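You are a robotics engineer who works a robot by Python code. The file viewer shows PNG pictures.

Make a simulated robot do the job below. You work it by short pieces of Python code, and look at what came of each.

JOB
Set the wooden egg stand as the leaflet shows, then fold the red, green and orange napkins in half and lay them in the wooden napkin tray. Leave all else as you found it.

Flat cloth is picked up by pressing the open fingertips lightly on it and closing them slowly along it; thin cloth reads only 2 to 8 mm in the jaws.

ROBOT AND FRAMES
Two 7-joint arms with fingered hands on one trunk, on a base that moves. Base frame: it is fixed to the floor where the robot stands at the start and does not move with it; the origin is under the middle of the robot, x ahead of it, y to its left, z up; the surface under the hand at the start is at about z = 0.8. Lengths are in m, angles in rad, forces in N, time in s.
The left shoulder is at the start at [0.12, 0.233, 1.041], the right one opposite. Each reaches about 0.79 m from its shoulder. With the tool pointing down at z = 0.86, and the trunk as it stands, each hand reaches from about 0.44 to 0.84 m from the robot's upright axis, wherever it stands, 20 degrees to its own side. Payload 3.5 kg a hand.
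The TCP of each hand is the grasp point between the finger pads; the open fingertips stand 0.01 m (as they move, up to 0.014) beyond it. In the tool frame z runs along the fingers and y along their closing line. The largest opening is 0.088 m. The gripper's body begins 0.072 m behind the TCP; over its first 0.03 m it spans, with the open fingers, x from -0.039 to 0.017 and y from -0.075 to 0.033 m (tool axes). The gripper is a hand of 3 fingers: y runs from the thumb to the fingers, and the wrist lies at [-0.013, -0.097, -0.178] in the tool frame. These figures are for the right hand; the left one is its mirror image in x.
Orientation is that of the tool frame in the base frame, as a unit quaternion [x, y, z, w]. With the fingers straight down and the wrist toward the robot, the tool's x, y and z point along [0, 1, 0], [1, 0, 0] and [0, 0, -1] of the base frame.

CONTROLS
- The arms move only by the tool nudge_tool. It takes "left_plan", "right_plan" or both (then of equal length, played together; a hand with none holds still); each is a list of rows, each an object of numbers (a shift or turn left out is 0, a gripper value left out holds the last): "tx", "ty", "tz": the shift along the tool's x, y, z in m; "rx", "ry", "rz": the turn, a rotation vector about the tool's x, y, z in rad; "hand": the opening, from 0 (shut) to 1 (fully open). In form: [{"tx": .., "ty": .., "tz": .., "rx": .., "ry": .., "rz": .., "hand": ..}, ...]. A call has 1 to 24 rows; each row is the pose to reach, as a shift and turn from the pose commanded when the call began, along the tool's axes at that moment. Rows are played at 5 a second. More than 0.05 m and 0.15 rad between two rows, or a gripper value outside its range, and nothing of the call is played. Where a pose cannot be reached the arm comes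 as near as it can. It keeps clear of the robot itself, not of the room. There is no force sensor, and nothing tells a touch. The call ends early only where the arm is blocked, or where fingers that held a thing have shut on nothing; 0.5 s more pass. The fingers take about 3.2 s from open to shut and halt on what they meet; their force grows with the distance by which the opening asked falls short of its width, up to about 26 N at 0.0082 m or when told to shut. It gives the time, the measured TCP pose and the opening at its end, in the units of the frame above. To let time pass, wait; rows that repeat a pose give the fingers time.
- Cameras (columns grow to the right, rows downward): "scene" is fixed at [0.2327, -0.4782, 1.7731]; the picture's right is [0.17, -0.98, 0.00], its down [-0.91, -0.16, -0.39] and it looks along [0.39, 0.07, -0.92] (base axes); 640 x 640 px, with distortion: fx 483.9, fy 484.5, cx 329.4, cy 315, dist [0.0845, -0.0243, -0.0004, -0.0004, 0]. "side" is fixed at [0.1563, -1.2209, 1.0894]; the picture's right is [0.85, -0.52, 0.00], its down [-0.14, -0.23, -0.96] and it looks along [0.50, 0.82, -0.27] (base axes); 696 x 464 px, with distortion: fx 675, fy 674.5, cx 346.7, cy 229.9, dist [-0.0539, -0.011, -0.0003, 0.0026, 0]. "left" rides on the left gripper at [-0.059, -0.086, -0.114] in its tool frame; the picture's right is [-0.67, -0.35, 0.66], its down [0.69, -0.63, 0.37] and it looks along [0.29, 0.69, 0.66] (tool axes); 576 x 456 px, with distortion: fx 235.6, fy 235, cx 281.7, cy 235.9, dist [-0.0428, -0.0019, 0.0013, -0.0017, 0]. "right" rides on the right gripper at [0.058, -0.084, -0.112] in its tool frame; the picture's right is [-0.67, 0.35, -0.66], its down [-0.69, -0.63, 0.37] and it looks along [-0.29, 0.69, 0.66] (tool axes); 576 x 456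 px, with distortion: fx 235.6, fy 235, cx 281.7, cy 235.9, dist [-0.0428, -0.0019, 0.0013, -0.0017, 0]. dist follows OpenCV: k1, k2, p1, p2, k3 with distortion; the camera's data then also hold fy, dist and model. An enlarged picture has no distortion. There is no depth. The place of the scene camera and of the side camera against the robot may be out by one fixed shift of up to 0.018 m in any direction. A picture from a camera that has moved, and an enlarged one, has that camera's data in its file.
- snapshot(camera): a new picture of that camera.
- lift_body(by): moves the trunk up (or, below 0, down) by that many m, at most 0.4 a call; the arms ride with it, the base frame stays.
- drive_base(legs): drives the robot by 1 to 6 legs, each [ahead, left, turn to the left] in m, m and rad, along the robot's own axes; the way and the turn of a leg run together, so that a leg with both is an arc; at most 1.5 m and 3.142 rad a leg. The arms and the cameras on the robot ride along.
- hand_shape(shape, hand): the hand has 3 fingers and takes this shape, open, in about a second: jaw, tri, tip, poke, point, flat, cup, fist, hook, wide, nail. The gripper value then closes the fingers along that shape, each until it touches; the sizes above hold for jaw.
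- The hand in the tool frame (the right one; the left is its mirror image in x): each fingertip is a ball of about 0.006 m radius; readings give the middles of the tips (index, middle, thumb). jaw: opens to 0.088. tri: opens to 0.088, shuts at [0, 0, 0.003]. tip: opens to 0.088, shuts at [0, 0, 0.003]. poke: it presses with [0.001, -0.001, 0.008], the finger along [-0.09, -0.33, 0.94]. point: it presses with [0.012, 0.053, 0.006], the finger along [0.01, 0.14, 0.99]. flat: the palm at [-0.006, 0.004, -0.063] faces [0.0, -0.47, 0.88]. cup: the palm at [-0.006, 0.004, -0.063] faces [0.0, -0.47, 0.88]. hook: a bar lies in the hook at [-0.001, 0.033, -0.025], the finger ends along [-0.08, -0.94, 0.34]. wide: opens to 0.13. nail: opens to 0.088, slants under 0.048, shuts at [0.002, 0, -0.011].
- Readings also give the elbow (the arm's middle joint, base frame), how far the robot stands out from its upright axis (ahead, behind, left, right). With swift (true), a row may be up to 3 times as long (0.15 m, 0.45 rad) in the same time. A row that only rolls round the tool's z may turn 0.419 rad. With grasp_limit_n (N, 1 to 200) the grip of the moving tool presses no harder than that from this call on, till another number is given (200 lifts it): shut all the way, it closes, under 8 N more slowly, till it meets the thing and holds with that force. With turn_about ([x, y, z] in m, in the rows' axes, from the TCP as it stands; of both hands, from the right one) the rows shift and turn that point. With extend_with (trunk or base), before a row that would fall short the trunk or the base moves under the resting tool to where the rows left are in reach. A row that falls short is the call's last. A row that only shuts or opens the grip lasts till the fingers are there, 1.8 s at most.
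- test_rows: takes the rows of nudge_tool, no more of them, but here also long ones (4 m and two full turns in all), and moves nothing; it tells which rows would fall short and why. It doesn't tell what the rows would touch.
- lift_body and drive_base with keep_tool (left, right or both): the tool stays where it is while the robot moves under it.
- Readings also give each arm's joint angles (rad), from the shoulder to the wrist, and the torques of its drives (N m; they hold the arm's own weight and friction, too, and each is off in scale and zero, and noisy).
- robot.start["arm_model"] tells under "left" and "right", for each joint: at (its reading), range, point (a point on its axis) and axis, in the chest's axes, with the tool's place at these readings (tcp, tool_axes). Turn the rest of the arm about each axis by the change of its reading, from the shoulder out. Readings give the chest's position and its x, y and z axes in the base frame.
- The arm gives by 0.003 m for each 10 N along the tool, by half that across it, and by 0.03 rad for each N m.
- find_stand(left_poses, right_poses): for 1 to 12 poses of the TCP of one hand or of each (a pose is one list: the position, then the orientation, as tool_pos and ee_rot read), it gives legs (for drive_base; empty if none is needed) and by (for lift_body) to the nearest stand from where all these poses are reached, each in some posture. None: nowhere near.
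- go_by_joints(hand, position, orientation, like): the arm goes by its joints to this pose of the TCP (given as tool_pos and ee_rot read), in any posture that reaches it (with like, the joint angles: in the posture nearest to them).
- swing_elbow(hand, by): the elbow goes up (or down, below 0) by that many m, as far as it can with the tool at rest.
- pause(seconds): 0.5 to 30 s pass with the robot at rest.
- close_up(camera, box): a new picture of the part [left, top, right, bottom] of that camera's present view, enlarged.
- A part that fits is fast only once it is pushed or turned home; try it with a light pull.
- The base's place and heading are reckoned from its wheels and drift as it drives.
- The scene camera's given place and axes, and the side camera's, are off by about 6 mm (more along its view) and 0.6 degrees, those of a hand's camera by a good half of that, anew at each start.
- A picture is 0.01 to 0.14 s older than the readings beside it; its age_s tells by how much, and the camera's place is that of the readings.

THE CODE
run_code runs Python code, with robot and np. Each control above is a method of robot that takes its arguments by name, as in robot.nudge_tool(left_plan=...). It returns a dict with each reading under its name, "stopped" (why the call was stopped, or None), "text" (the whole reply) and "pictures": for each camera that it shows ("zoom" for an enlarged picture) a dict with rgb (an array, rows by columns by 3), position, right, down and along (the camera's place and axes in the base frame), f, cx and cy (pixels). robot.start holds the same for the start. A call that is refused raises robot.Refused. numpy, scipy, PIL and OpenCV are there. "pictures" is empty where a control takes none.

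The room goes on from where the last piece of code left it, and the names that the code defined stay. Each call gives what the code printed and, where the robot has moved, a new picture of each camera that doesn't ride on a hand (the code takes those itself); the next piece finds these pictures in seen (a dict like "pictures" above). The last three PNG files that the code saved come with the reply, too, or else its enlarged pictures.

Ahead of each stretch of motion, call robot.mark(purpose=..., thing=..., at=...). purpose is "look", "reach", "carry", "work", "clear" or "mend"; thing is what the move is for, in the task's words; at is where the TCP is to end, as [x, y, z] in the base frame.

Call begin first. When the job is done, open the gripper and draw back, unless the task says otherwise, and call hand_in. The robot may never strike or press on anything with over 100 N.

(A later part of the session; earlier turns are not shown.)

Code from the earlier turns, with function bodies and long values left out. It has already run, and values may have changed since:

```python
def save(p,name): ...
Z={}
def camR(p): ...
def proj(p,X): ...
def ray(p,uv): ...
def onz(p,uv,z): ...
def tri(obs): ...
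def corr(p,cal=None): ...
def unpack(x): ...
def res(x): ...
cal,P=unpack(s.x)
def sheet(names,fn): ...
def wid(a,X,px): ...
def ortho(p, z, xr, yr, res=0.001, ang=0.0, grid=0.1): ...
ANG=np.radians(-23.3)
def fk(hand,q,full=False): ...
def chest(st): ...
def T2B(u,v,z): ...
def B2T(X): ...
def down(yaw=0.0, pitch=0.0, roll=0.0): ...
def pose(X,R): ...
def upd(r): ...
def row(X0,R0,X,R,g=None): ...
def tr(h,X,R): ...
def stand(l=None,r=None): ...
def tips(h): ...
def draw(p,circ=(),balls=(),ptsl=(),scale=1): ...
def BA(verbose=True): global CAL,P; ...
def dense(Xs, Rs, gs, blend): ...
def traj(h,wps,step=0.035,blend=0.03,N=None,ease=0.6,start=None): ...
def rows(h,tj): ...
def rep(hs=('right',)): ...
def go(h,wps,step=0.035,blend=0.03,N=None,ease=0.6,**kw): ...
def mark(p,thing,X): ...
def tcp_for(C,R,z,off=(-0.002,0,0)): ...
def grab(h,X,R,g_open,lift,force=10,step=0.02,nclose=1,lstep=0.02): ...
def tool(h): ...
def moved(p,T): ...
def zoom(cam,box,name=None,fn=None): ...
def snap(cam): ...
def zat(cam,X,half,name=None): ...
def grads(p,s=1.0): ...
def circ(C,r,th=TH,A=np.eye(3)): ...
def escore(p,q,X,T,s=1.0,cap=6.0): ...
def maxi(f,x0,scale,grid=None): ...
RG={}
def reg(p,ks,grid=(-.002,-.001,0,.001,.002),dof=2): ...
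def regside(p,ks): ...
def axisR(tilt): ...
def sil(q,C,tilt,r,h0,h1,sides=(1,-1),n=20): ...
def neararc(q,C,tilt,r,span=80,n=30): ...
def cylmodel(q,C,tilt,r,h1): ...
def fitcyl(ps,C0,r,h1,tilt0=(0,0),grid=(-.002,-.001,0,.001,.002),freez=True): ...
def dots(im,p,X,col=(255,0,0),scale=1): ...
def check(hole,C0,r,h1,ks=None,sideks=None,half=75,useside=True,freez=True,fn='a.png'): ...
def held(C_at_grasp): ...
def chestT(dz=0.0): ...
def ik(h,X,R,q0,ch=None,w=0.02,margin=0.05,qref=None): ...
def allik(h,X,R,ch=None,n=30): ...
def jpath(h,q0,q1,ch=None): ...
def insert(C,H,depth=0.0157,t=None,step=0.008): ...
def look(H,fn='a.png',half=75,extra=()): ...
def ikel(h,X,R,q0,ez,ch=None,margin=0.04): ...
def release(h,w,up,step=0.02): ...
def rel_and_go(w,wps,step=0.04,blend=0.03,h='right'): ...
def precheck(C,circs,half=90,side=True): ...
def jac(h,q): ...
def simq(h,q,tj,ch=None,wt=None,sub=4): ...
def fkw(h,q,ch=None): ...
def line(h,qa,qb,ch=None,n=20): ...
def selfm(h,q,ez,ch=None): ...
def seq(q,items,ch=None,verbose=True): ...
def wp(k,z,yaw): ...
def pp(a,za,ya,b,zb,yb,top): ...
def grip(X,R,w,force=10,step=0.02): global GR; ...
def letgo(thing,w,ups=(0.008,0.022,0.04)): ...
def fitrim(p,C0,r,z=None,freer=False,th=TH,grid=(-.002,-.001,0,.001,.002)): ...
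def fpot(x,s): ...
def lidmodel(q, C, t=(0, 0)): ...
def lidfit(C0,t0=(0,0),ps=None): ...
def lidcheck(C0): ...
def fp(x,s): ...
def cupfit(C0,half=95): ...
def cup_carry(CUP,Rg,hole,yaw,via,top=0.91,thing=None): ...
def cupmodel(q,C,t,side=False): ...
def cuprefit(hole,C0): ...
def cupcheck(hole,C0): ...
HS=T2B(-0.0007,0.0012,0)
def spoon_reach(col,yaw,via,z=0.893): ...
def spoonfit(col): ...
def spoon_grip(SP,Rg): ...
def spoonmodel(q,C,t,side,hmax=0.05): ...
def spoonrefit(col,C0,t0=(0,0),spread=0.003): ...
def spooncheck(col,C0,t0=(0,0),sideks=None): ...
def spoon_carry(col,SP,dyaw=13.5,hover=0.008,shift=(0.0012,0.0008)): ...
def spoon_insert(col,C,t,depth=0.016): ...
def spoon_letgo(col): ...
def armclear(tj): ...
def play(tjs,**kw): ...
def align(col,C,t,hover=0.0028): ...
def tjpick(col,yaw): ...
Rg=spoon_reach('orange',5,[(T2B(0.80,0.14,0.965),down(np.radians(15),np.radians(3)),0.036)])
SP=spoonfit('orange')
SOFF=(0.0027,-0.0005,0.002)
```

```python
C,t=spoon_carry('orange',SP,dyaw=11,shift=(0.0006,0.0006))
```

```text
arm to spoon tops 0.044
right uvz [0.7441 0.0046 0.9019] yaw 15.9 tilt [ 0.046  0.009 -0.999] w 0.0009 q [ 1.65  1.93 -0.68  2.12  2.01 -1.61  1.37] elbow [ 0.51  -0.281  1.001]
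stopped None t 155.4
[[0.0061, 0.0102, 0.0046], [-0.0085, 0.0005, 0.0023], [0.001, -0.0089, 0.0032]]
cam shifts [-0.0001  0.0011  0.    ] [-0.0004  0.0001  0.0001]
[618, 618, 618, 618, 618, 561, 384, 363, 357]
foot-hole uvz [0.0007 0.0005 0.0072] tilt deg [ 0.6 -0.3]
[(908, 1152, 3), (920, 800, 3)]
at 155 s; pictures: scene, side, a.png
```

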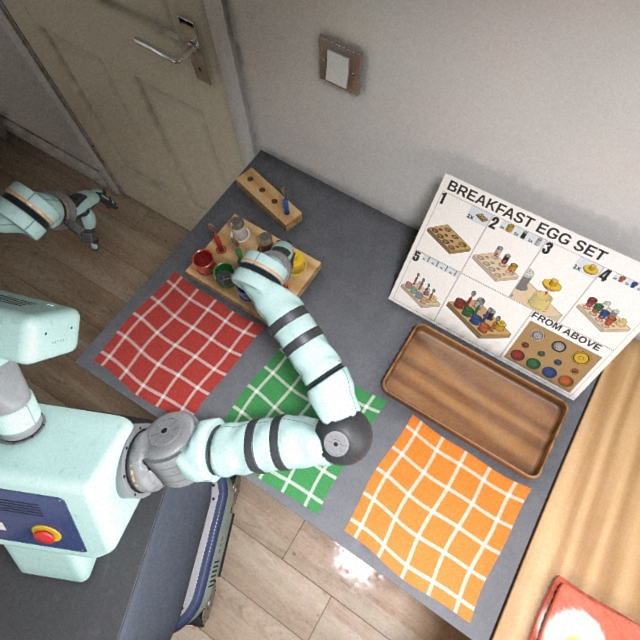

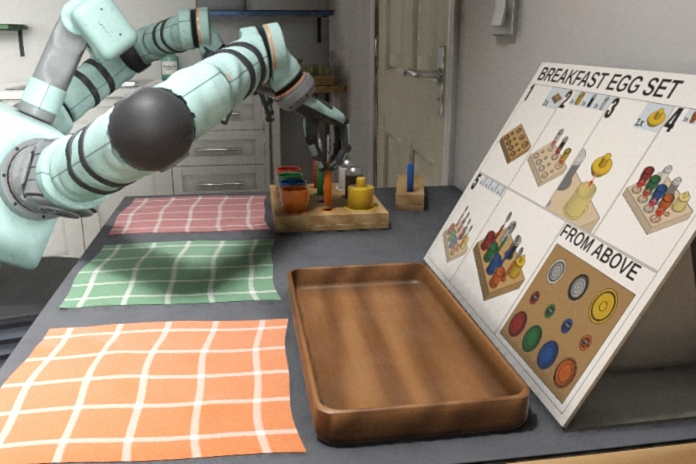

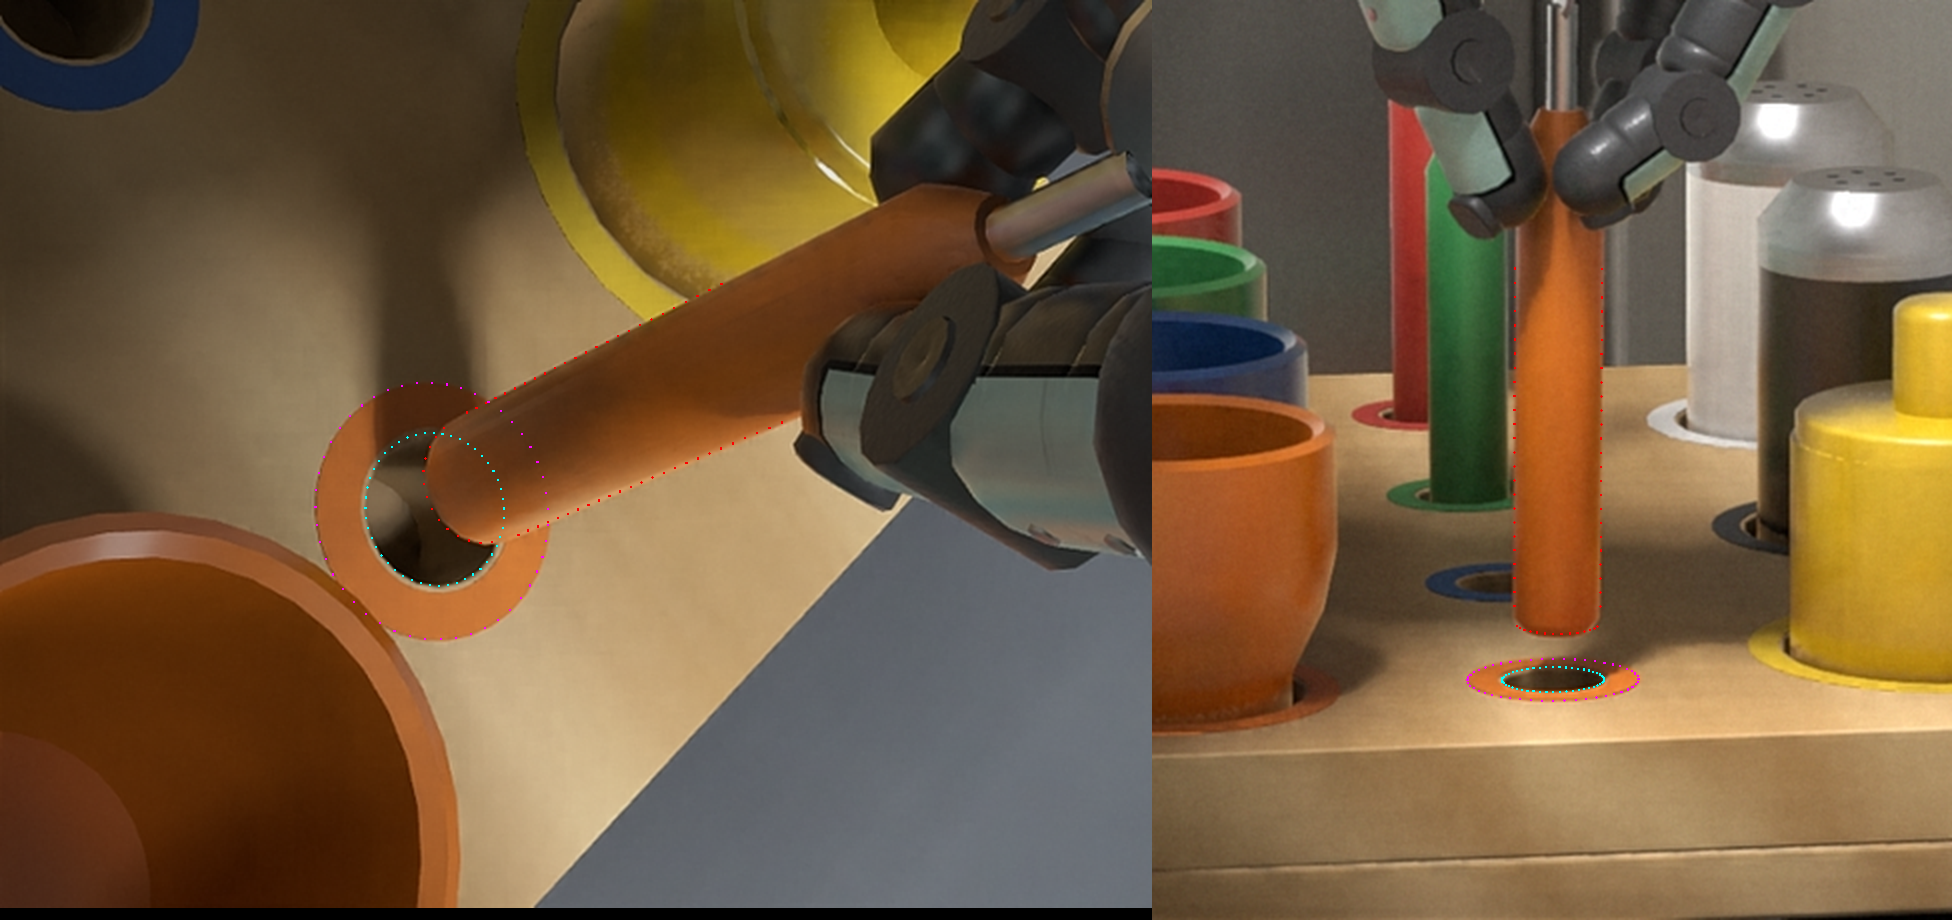

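```python
spoon_insert('orange',C,None)
```

```text
arm to spoon tops 0.174
right uvz [0.7431 0.0044 0.8788] yaw 15.9 tilt [ 0.046  0.009 -0.999] w 0.0009 q [ 1.6   1.96 -0.71  2.17  1.94 -1.51  1.36] elbow [ 0.503 -0.284  1.003]
stopped None t 157.0
[[0.0061, 0.0102, 0.0046], [-0.0085, 0.0005, 0.0023], [0.001, -0.0089, 0.0032]]
[(454, 576, 3), (460, 696, 3)]
at 157 s; pictures: scene, side, a.png
```

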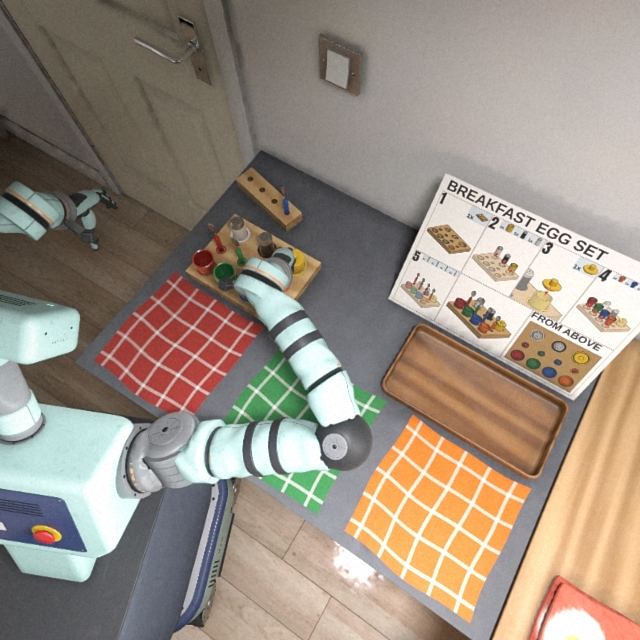

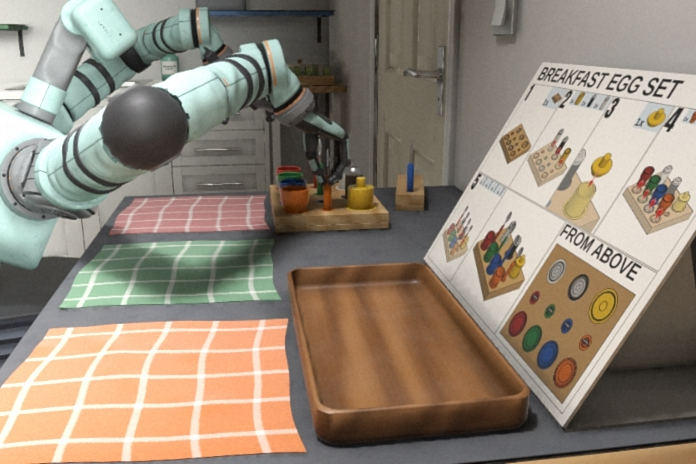

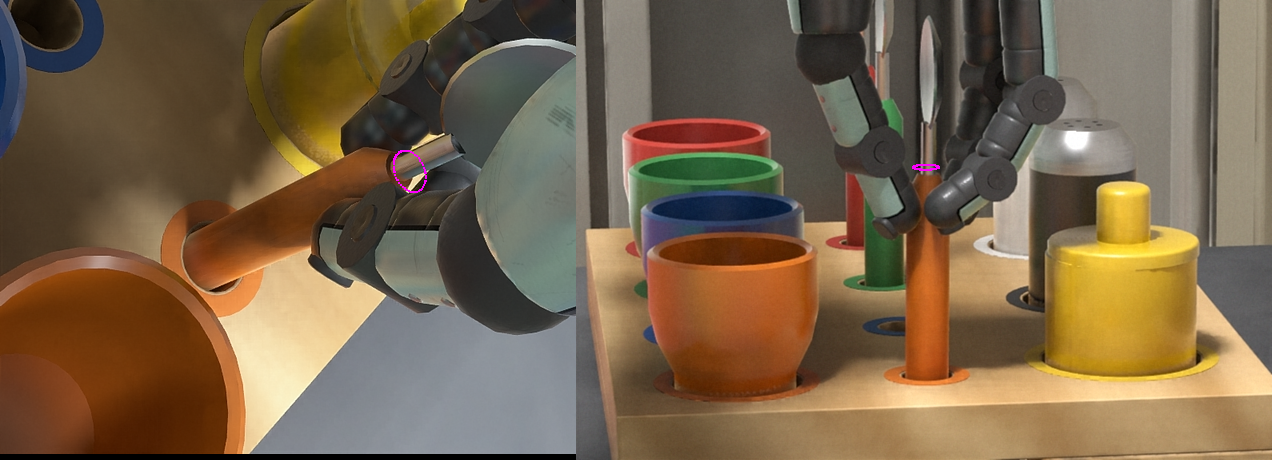

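```python
PLACED=[RG['sred'][0],RG['sgreen'][0],RG['sorange'][0]]
cl={y:round(armclear(tjpick('blue',y)),3) for y in (-13,-5,0,5,10)}; print(cl)
yaw=max((y for y in cl if y>=-5),key=lambda y:cl[y])
assert cl[yaw]>0.015
spoon_letgo('orange')
Rg=spoon_reach('blue',yaw,[(T2B(0.79,0.035,0.965),down(np.radians(10),np.radians(3)),0.036)])
SP=spoonfit('blue')
b=zat('side',RG['sorange'][0]+[0,0,0.11],90); sheet([b['rgb']],'b.png')
```

```text
{-13: np.float64(0.016), -5: np.float64(0.017), 0: np.float64(0.017), 5: np.float64(0.019), 10: np.float64(0.02)}
arm to spoon tops 0.113
right uvz [0.743  0.0039 0.9544] yaw 15.9 tilt [ 0.046  0.009 -0.999] w 0.039 q [ 1.76  1.83 -0.59  2.    2.17 -1.9   1.44] elbow [ 0.531 -0.268  0.997]
stopped None t 159.6
arm to spoon tops 0.028
right uvz [0.9043 0.1099 0.8929] yaw 10.1 tilt [ 0.049  0.015 -0.999] w 0.0325 q [ 1.82  1.19 -0.71  1.4   1.64 -1.9   1.34] elbow [ 0.642 -0.125  0.935]
stopped None t 161.9
spoon [0.9023 0.1123 0.831 ] moved [-0.0012  0.0007  0.    ]
[(908, 1152, 3), (460, 696, 3)]
[(460, 696, 3)]
at 162 s; pictures: scene, side, a.png, b.png
```

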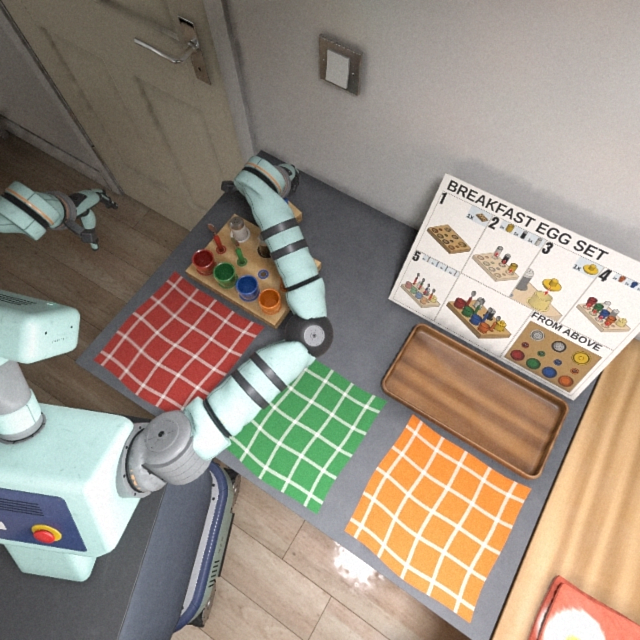

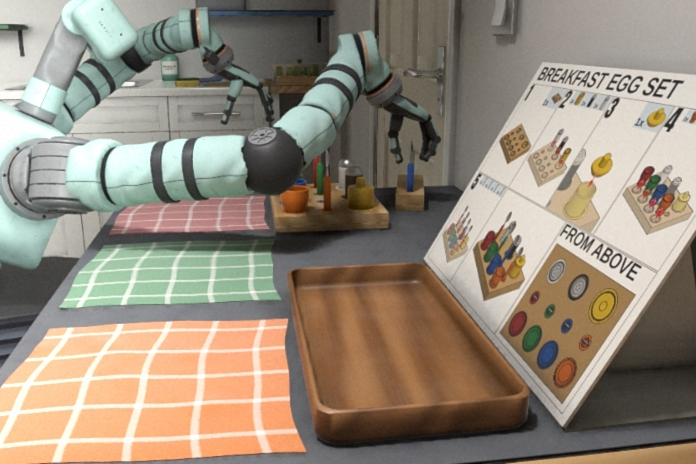

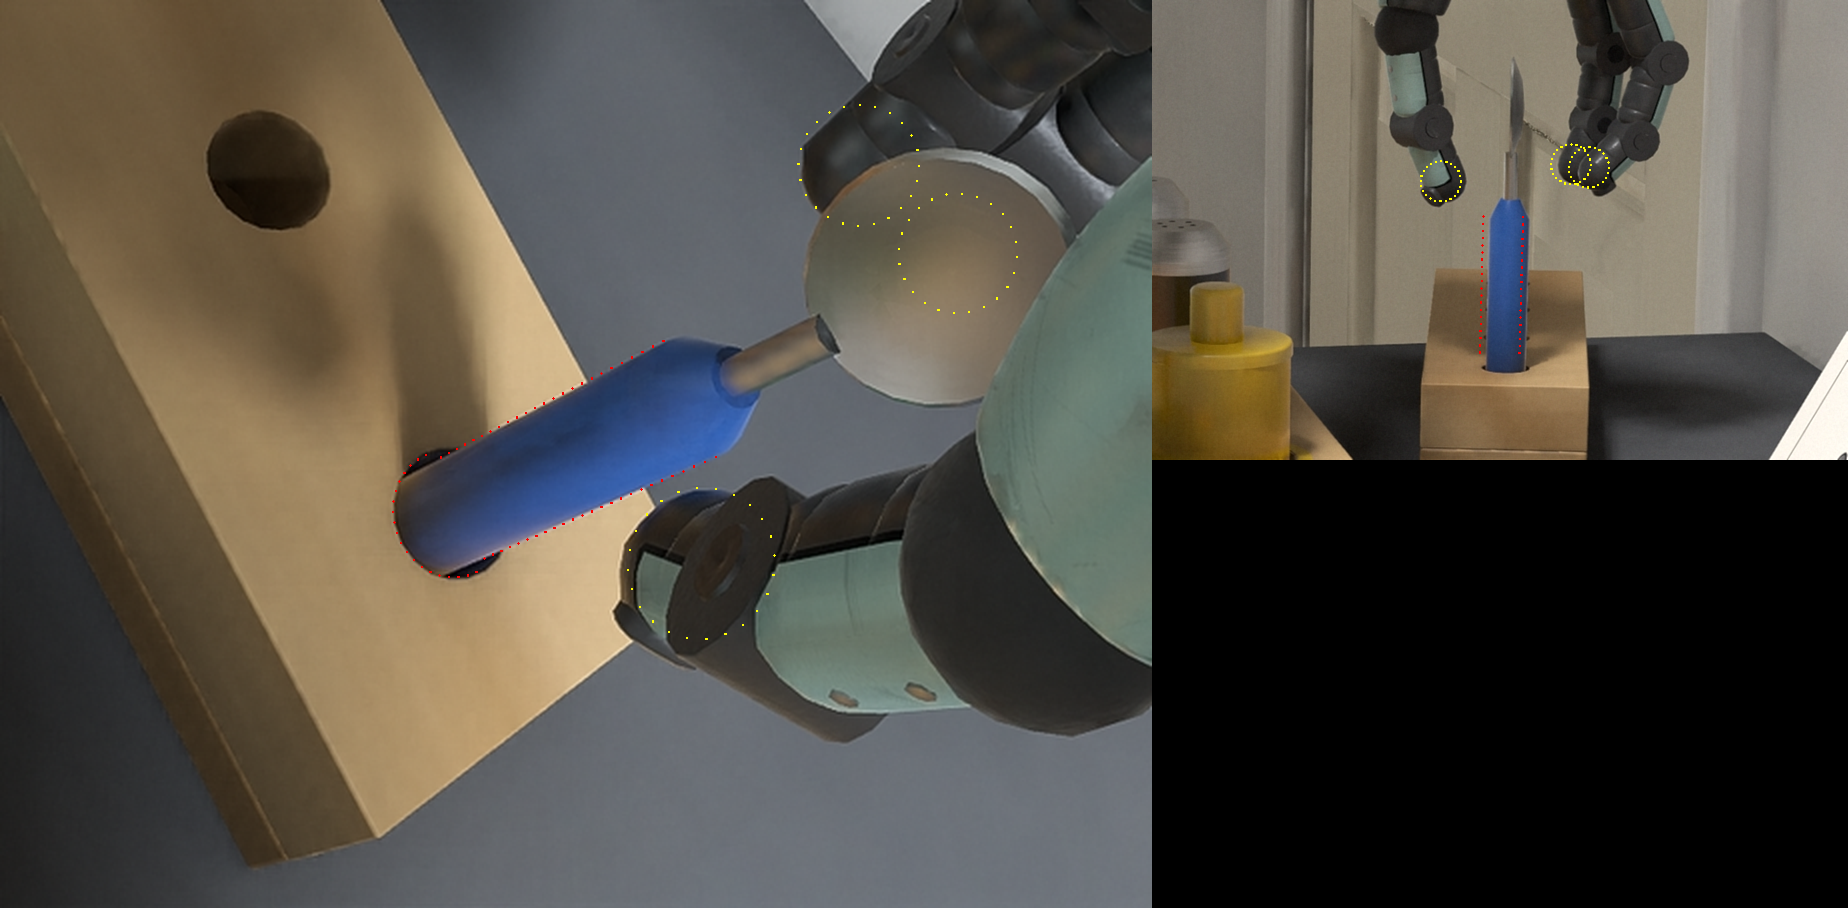

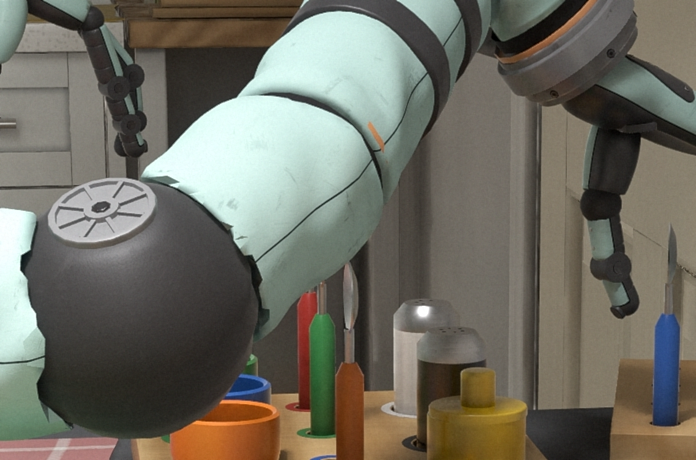

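```python
spoon_grip(SP,Rg)
```

```text
arm to spoon tops 0.018
right uvz [0.9031 0.1101 0.8771] yaw 10.1 tilt [ 0.052  0.008 -0.999] w 0.0068 q [ 1.78  1.2  -0.71  1.43  1.61 -1.87  1.35] elbow [ 0.642 -0.13   0.928]
stopped None t 164.3
[[0.0049, 0.0089, 0.0031], [-0.009, 0.0039, 0.0022], [-0.0007, -0.0111, 0.003]]
[(908, 1152, 3), (460, 696, 3)]
at 164 s; pictures: scene, side, a.png
```

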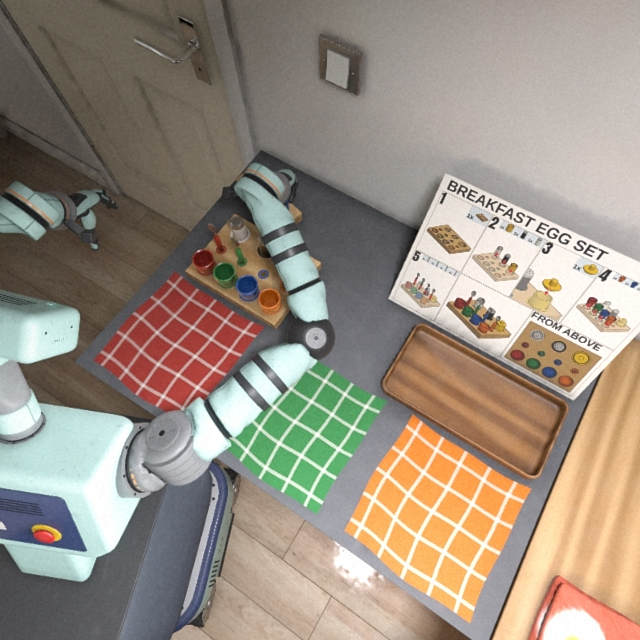

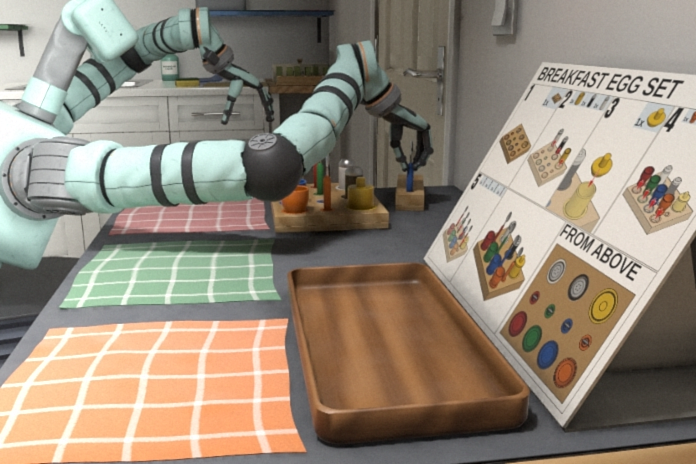

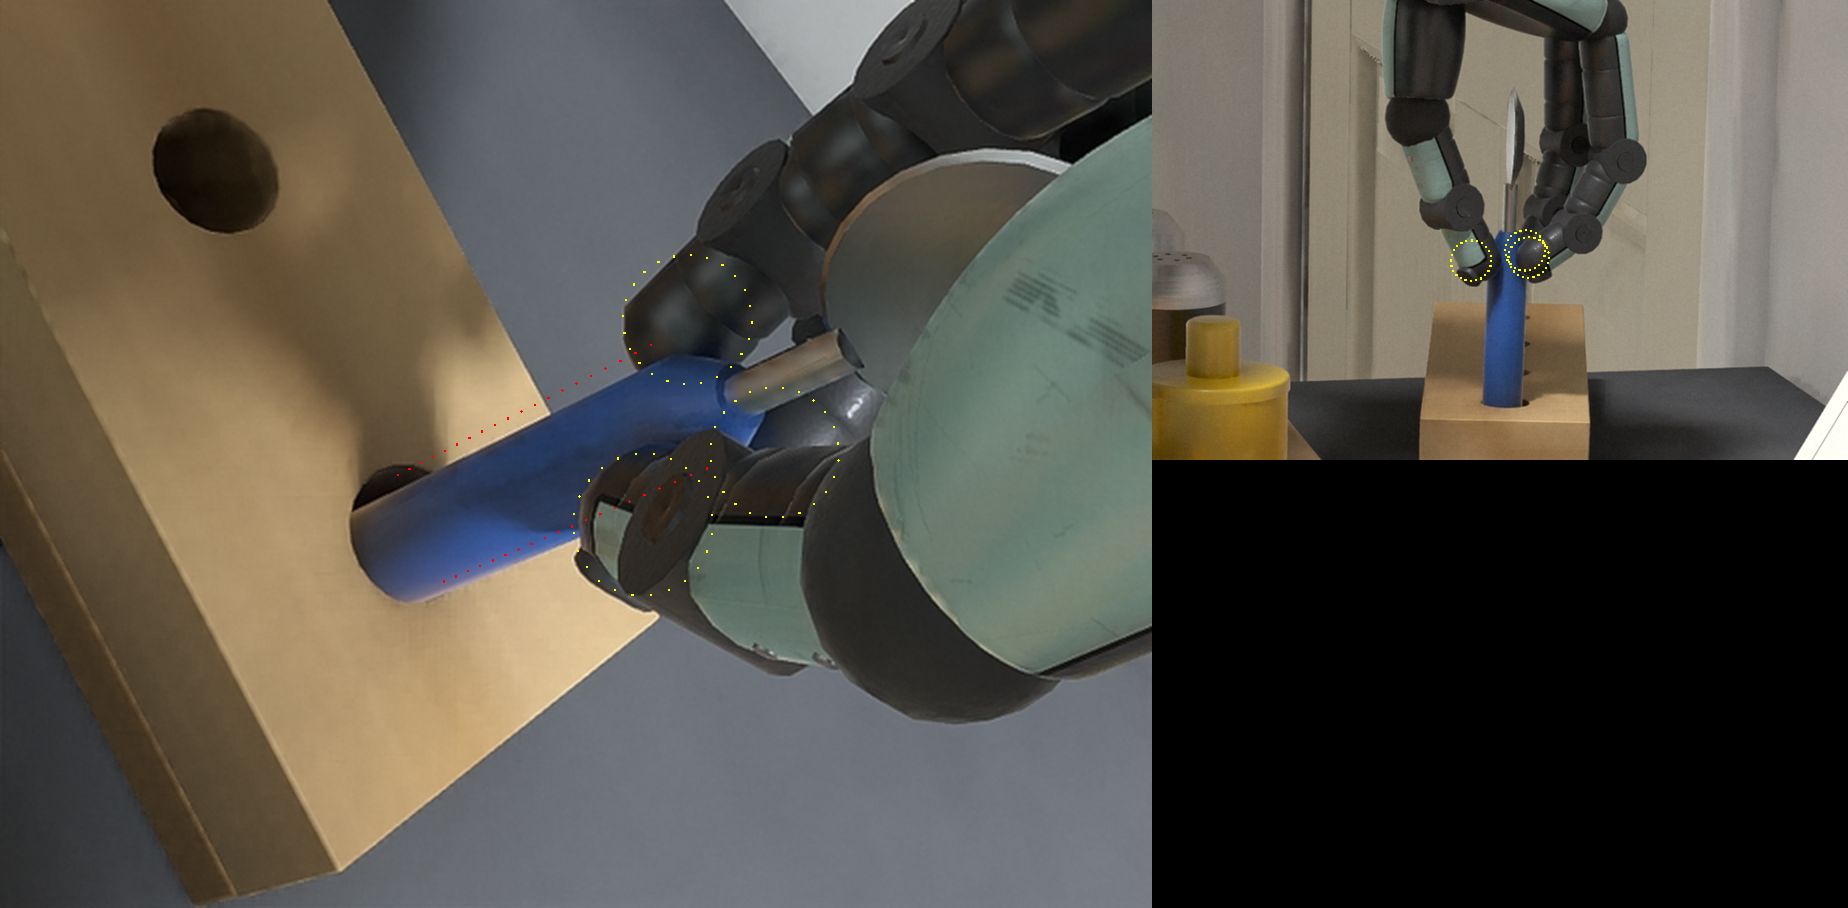

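```python
def spoonmodel(q,C,t,side,hmax=0.05):
    if side:
        X,T=sil(q,C,t,0.0059,0.003,hmax,n=25); uv=proj(q,X); left=uv[:25,0].mean()<uv[25:,0].mean()
        s=slice(0,25) if left else slice(25,50); p1=(X[s],T[s])
        X2,T2=neararc(q,C+axisR(t)[:,2]*0.0005,t,0.0057,75,14); k=np.argsort(proj(q,X2)[:,0])[:6]; parts=[p1,(X2[k],T2[k])]
    else: parts=[sil(q,C,t,0.0059,0.003,hmax,n=25),neararc(q,C+axisR(t)[:,2]*0.0005,t,0.0057,75,14)]
    return np.vstack([p[0] for p in parts]),np.vstack([p[1] for p in parts])
C,t=spoon_carry('blue',SP,dyaw=9,shift=(0.001,0.0008))
```

```text
arm to spoon tops 0.025
right uvz [0.7433 0.0635 0.9013] yaw 18.8 tilt [ 0.052  0.018 -0.998] w 0.0068 q [ 1.69  1.67 -0.62  2.1   1.99 -1.84  1.56] elbow [ 0.568 -0.242  0.973]
stopped None t 167.4
[[0.0049, 0.0089, 0.0031], [-0.0091, 0.0032, 0.0002], [-0.0003, -0.0099, 0.0021]]
cam shifts [-0.0003  0.0008  0.    ] [-0.0004  0.0001 -0.    ]
[510, 510, 510, 402, 402, 375, 327, 322, 252]
foot-hole uvz [-0.0016 -0.0023  0.007 ] tilt deg [1.5 1.3]
[(908, 1152, 3), (920, 800, 3)]
at 167 s; pictures: scene, side, a.png
```

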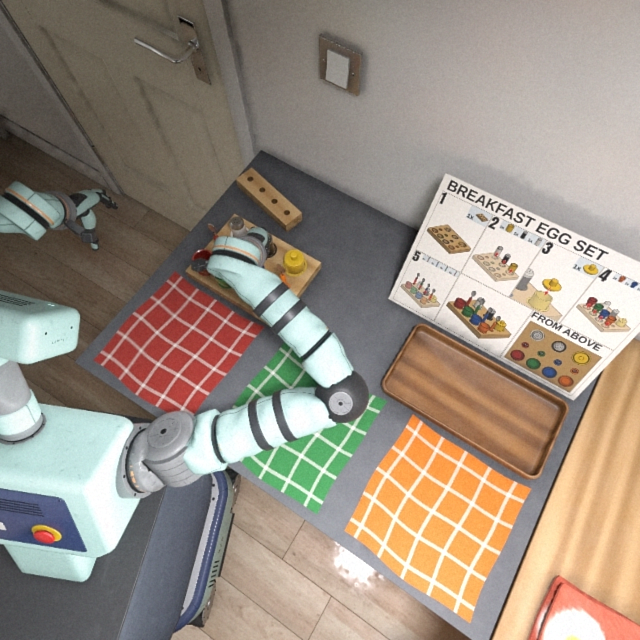

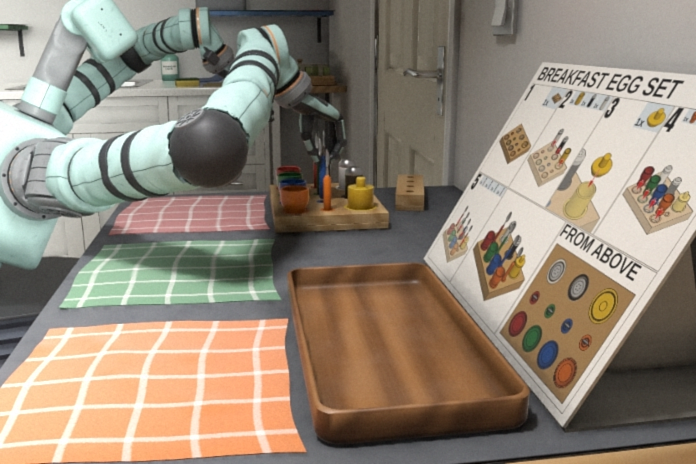

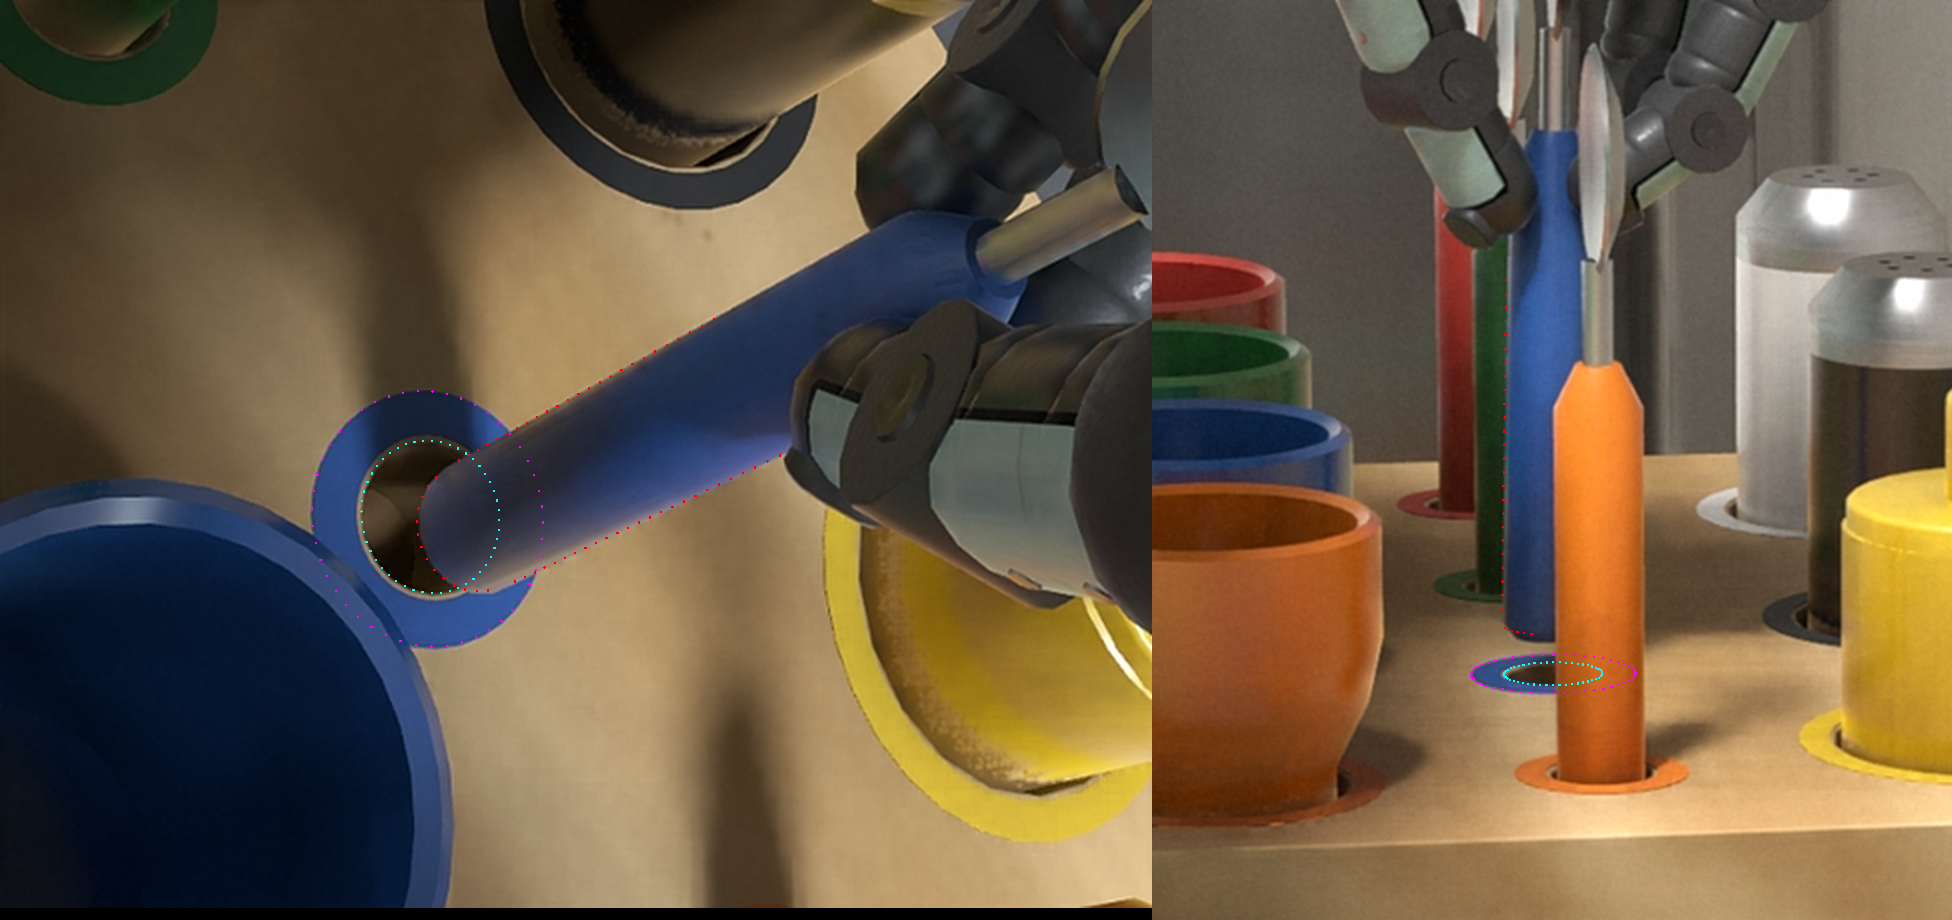

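```python
C,t=align('blue',C+T2B(0.0003,-0.0001,-0.0009),t,hover=0.003)
```

```text
arm to spoon tops 0.118
right uvz [0.7433 0.0642 0.8989] yaw 18.7 tilt [ 0.077  0.036 -0.996] w 0.0068 q [ 1.66  1.69 -0.6   2.13  1.94 -1.79  1.56] elbow [ 0.564 -0.247  0.973]
stopped None t 168.0
cam shifts [-0.0003  0.0009  0.    ] [-0.0004  0.0001 -0.    ]
[514, 513, 470, 419, 415, 415, 321, 247, 245]
foot-hole uvz [ 0.0002 -0.0005  0.0047] tilt deg [-0.1  0.4]
[(908, 1152, 3), (920, 800, 3)]
at 168 s; pictures: scene, side, a.png
```

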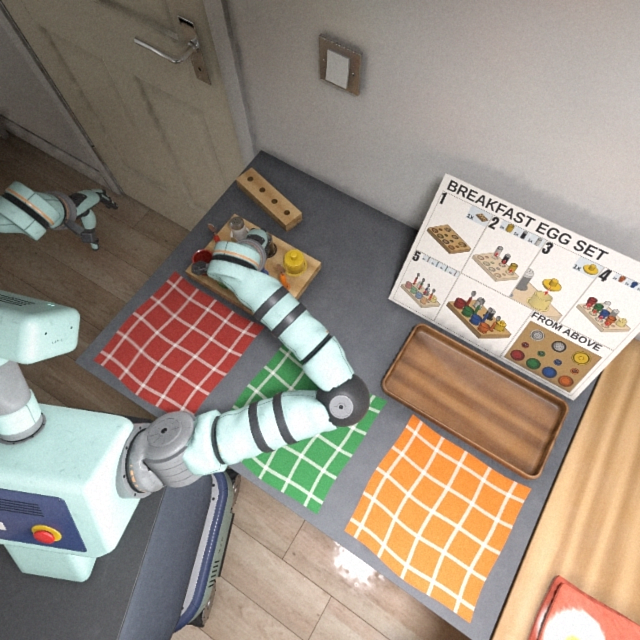

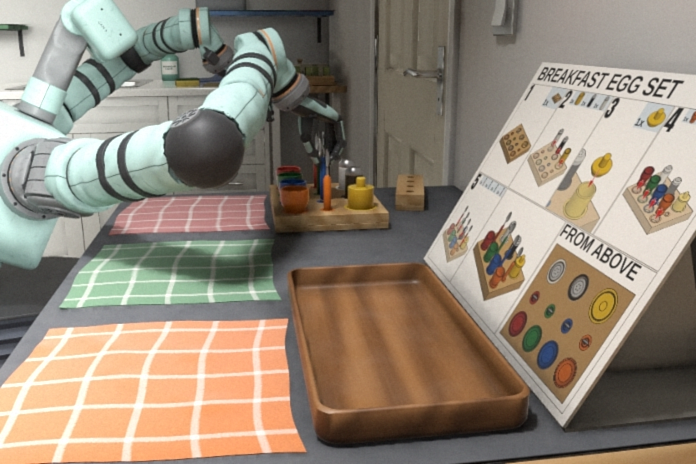

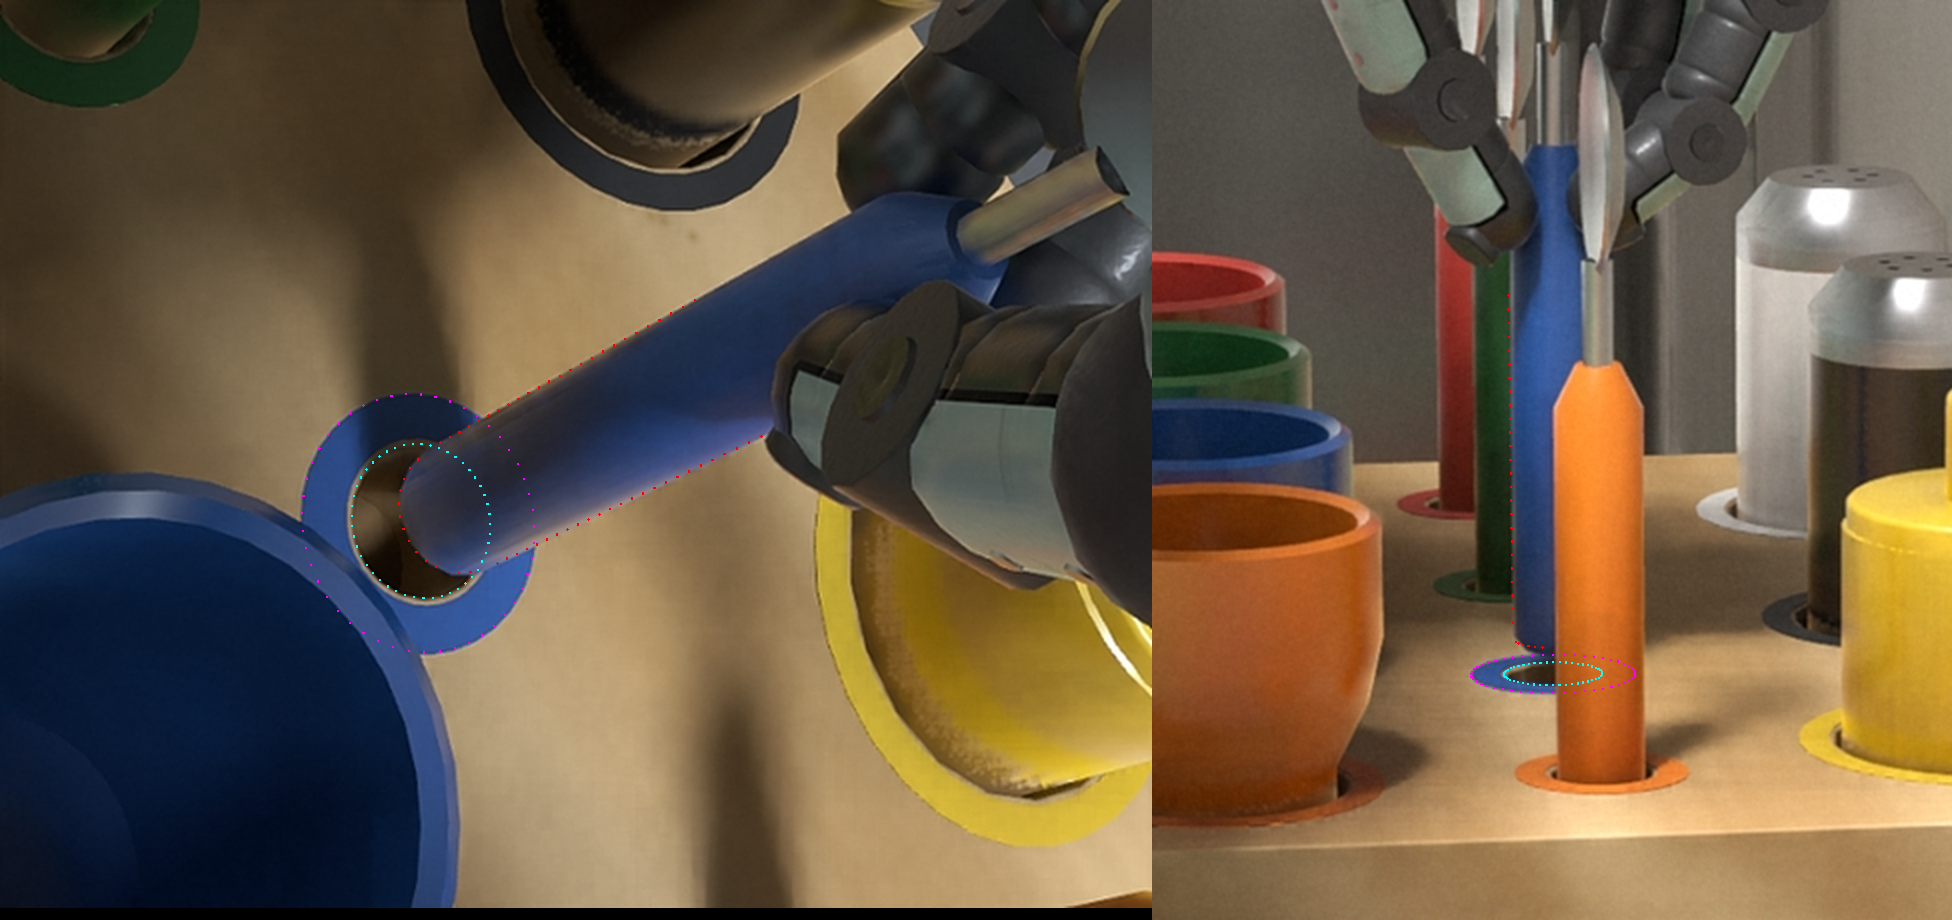

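```python
spoon_insert('blue',C+T2B(0.0004,0,-0.0007),None)
```

```text
arm to spoon tops 0.105
right uvz [0.7428 0.0648 0.8788] yaw 18.8 tilt [ 0.078  0.038 -0.996] w 0.007 q [ 1.59  1.71 -0.61  2.17  1.88 -1.72  1.55] elbow [ 0.56  -0.251  0.97 ]
stopped None t 169.4
[[0.0049, 0.0089, 0.0031], [-0.0091, 0.0032, 0.0002], [-0.0003, -0.0099, 0.0021]]
[(454, 576, 3), (460, 696, 3)]
at 169 s; pictures: scene, side, a.png
```

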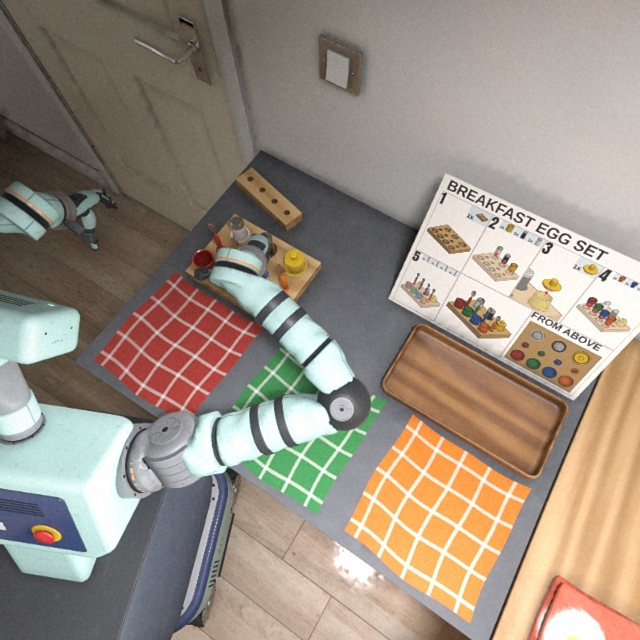

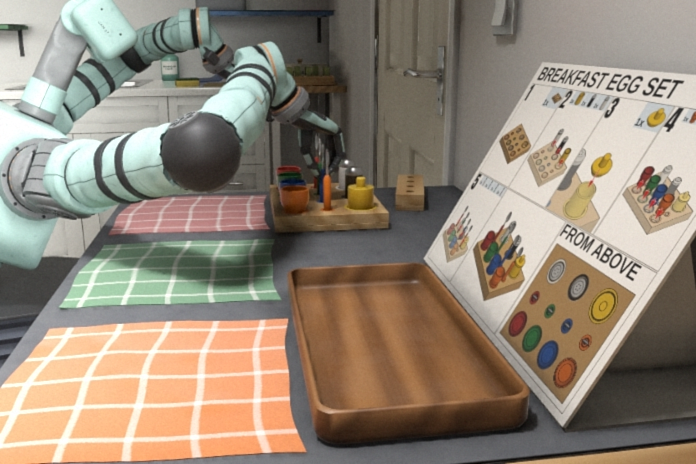

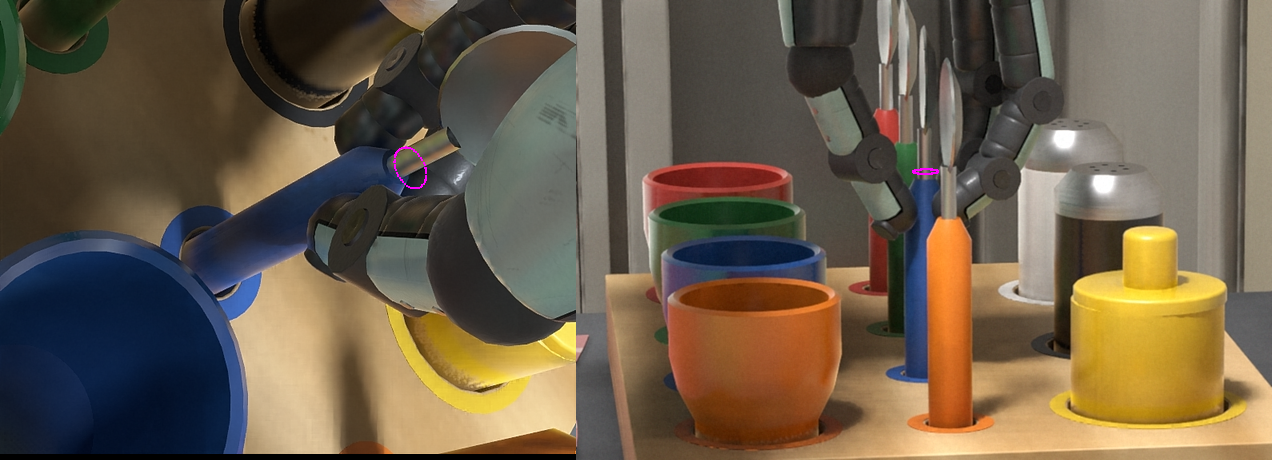

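```python
PLACED=[RG['s'+c][0] for c in ('red','green','blue','orange')]
spoon_letgo('blue')
b=zat('side',RG['sblue'][0]+[0,0,0.04],75); save(b,'a.png')
Z['S_red']=zoom('scene',[85,260,275,430]); Z['S_tray']=zoom('scene',[370,305,590,500]); Z['D_tray']=zoom('side',[270,240,560,460])
def ortho2(p,z,ur,vr,res=0.0005): return ortho(p,z,ur,vr,res=res,ang=ANG,grid=0.05)
sheet([ortho2(Z['S_red'],0.802,(0.36,0.68),(-0.04,0.29)),ortho2(Z['S_tray'],0.826,(0.63,0.88),(-0.66,-0.24))],'b.png')
sheet([Z['S_tray']['rgb'],Z['D_tray']['rgb']],'c.png')
```

```text
arm to spoon tops 0.105
right uvz [0.7423 0.0643 0.9535] yaw 18.7 tilt [ 0.075  0.037 -0.996] w 0.0372 q [ 1.84  1.62 -0.62  2.02  2.11 -2.    1.59] elbow [ 0.577 -0.23   0.984]
stopped None t 172.1
[(641, 660, 3), (500, 841, 3)]
[(640, 640, 3), (460, 696, 3)]
at 172 s; pictures: scene, side, a.png, b.png, c.png
```

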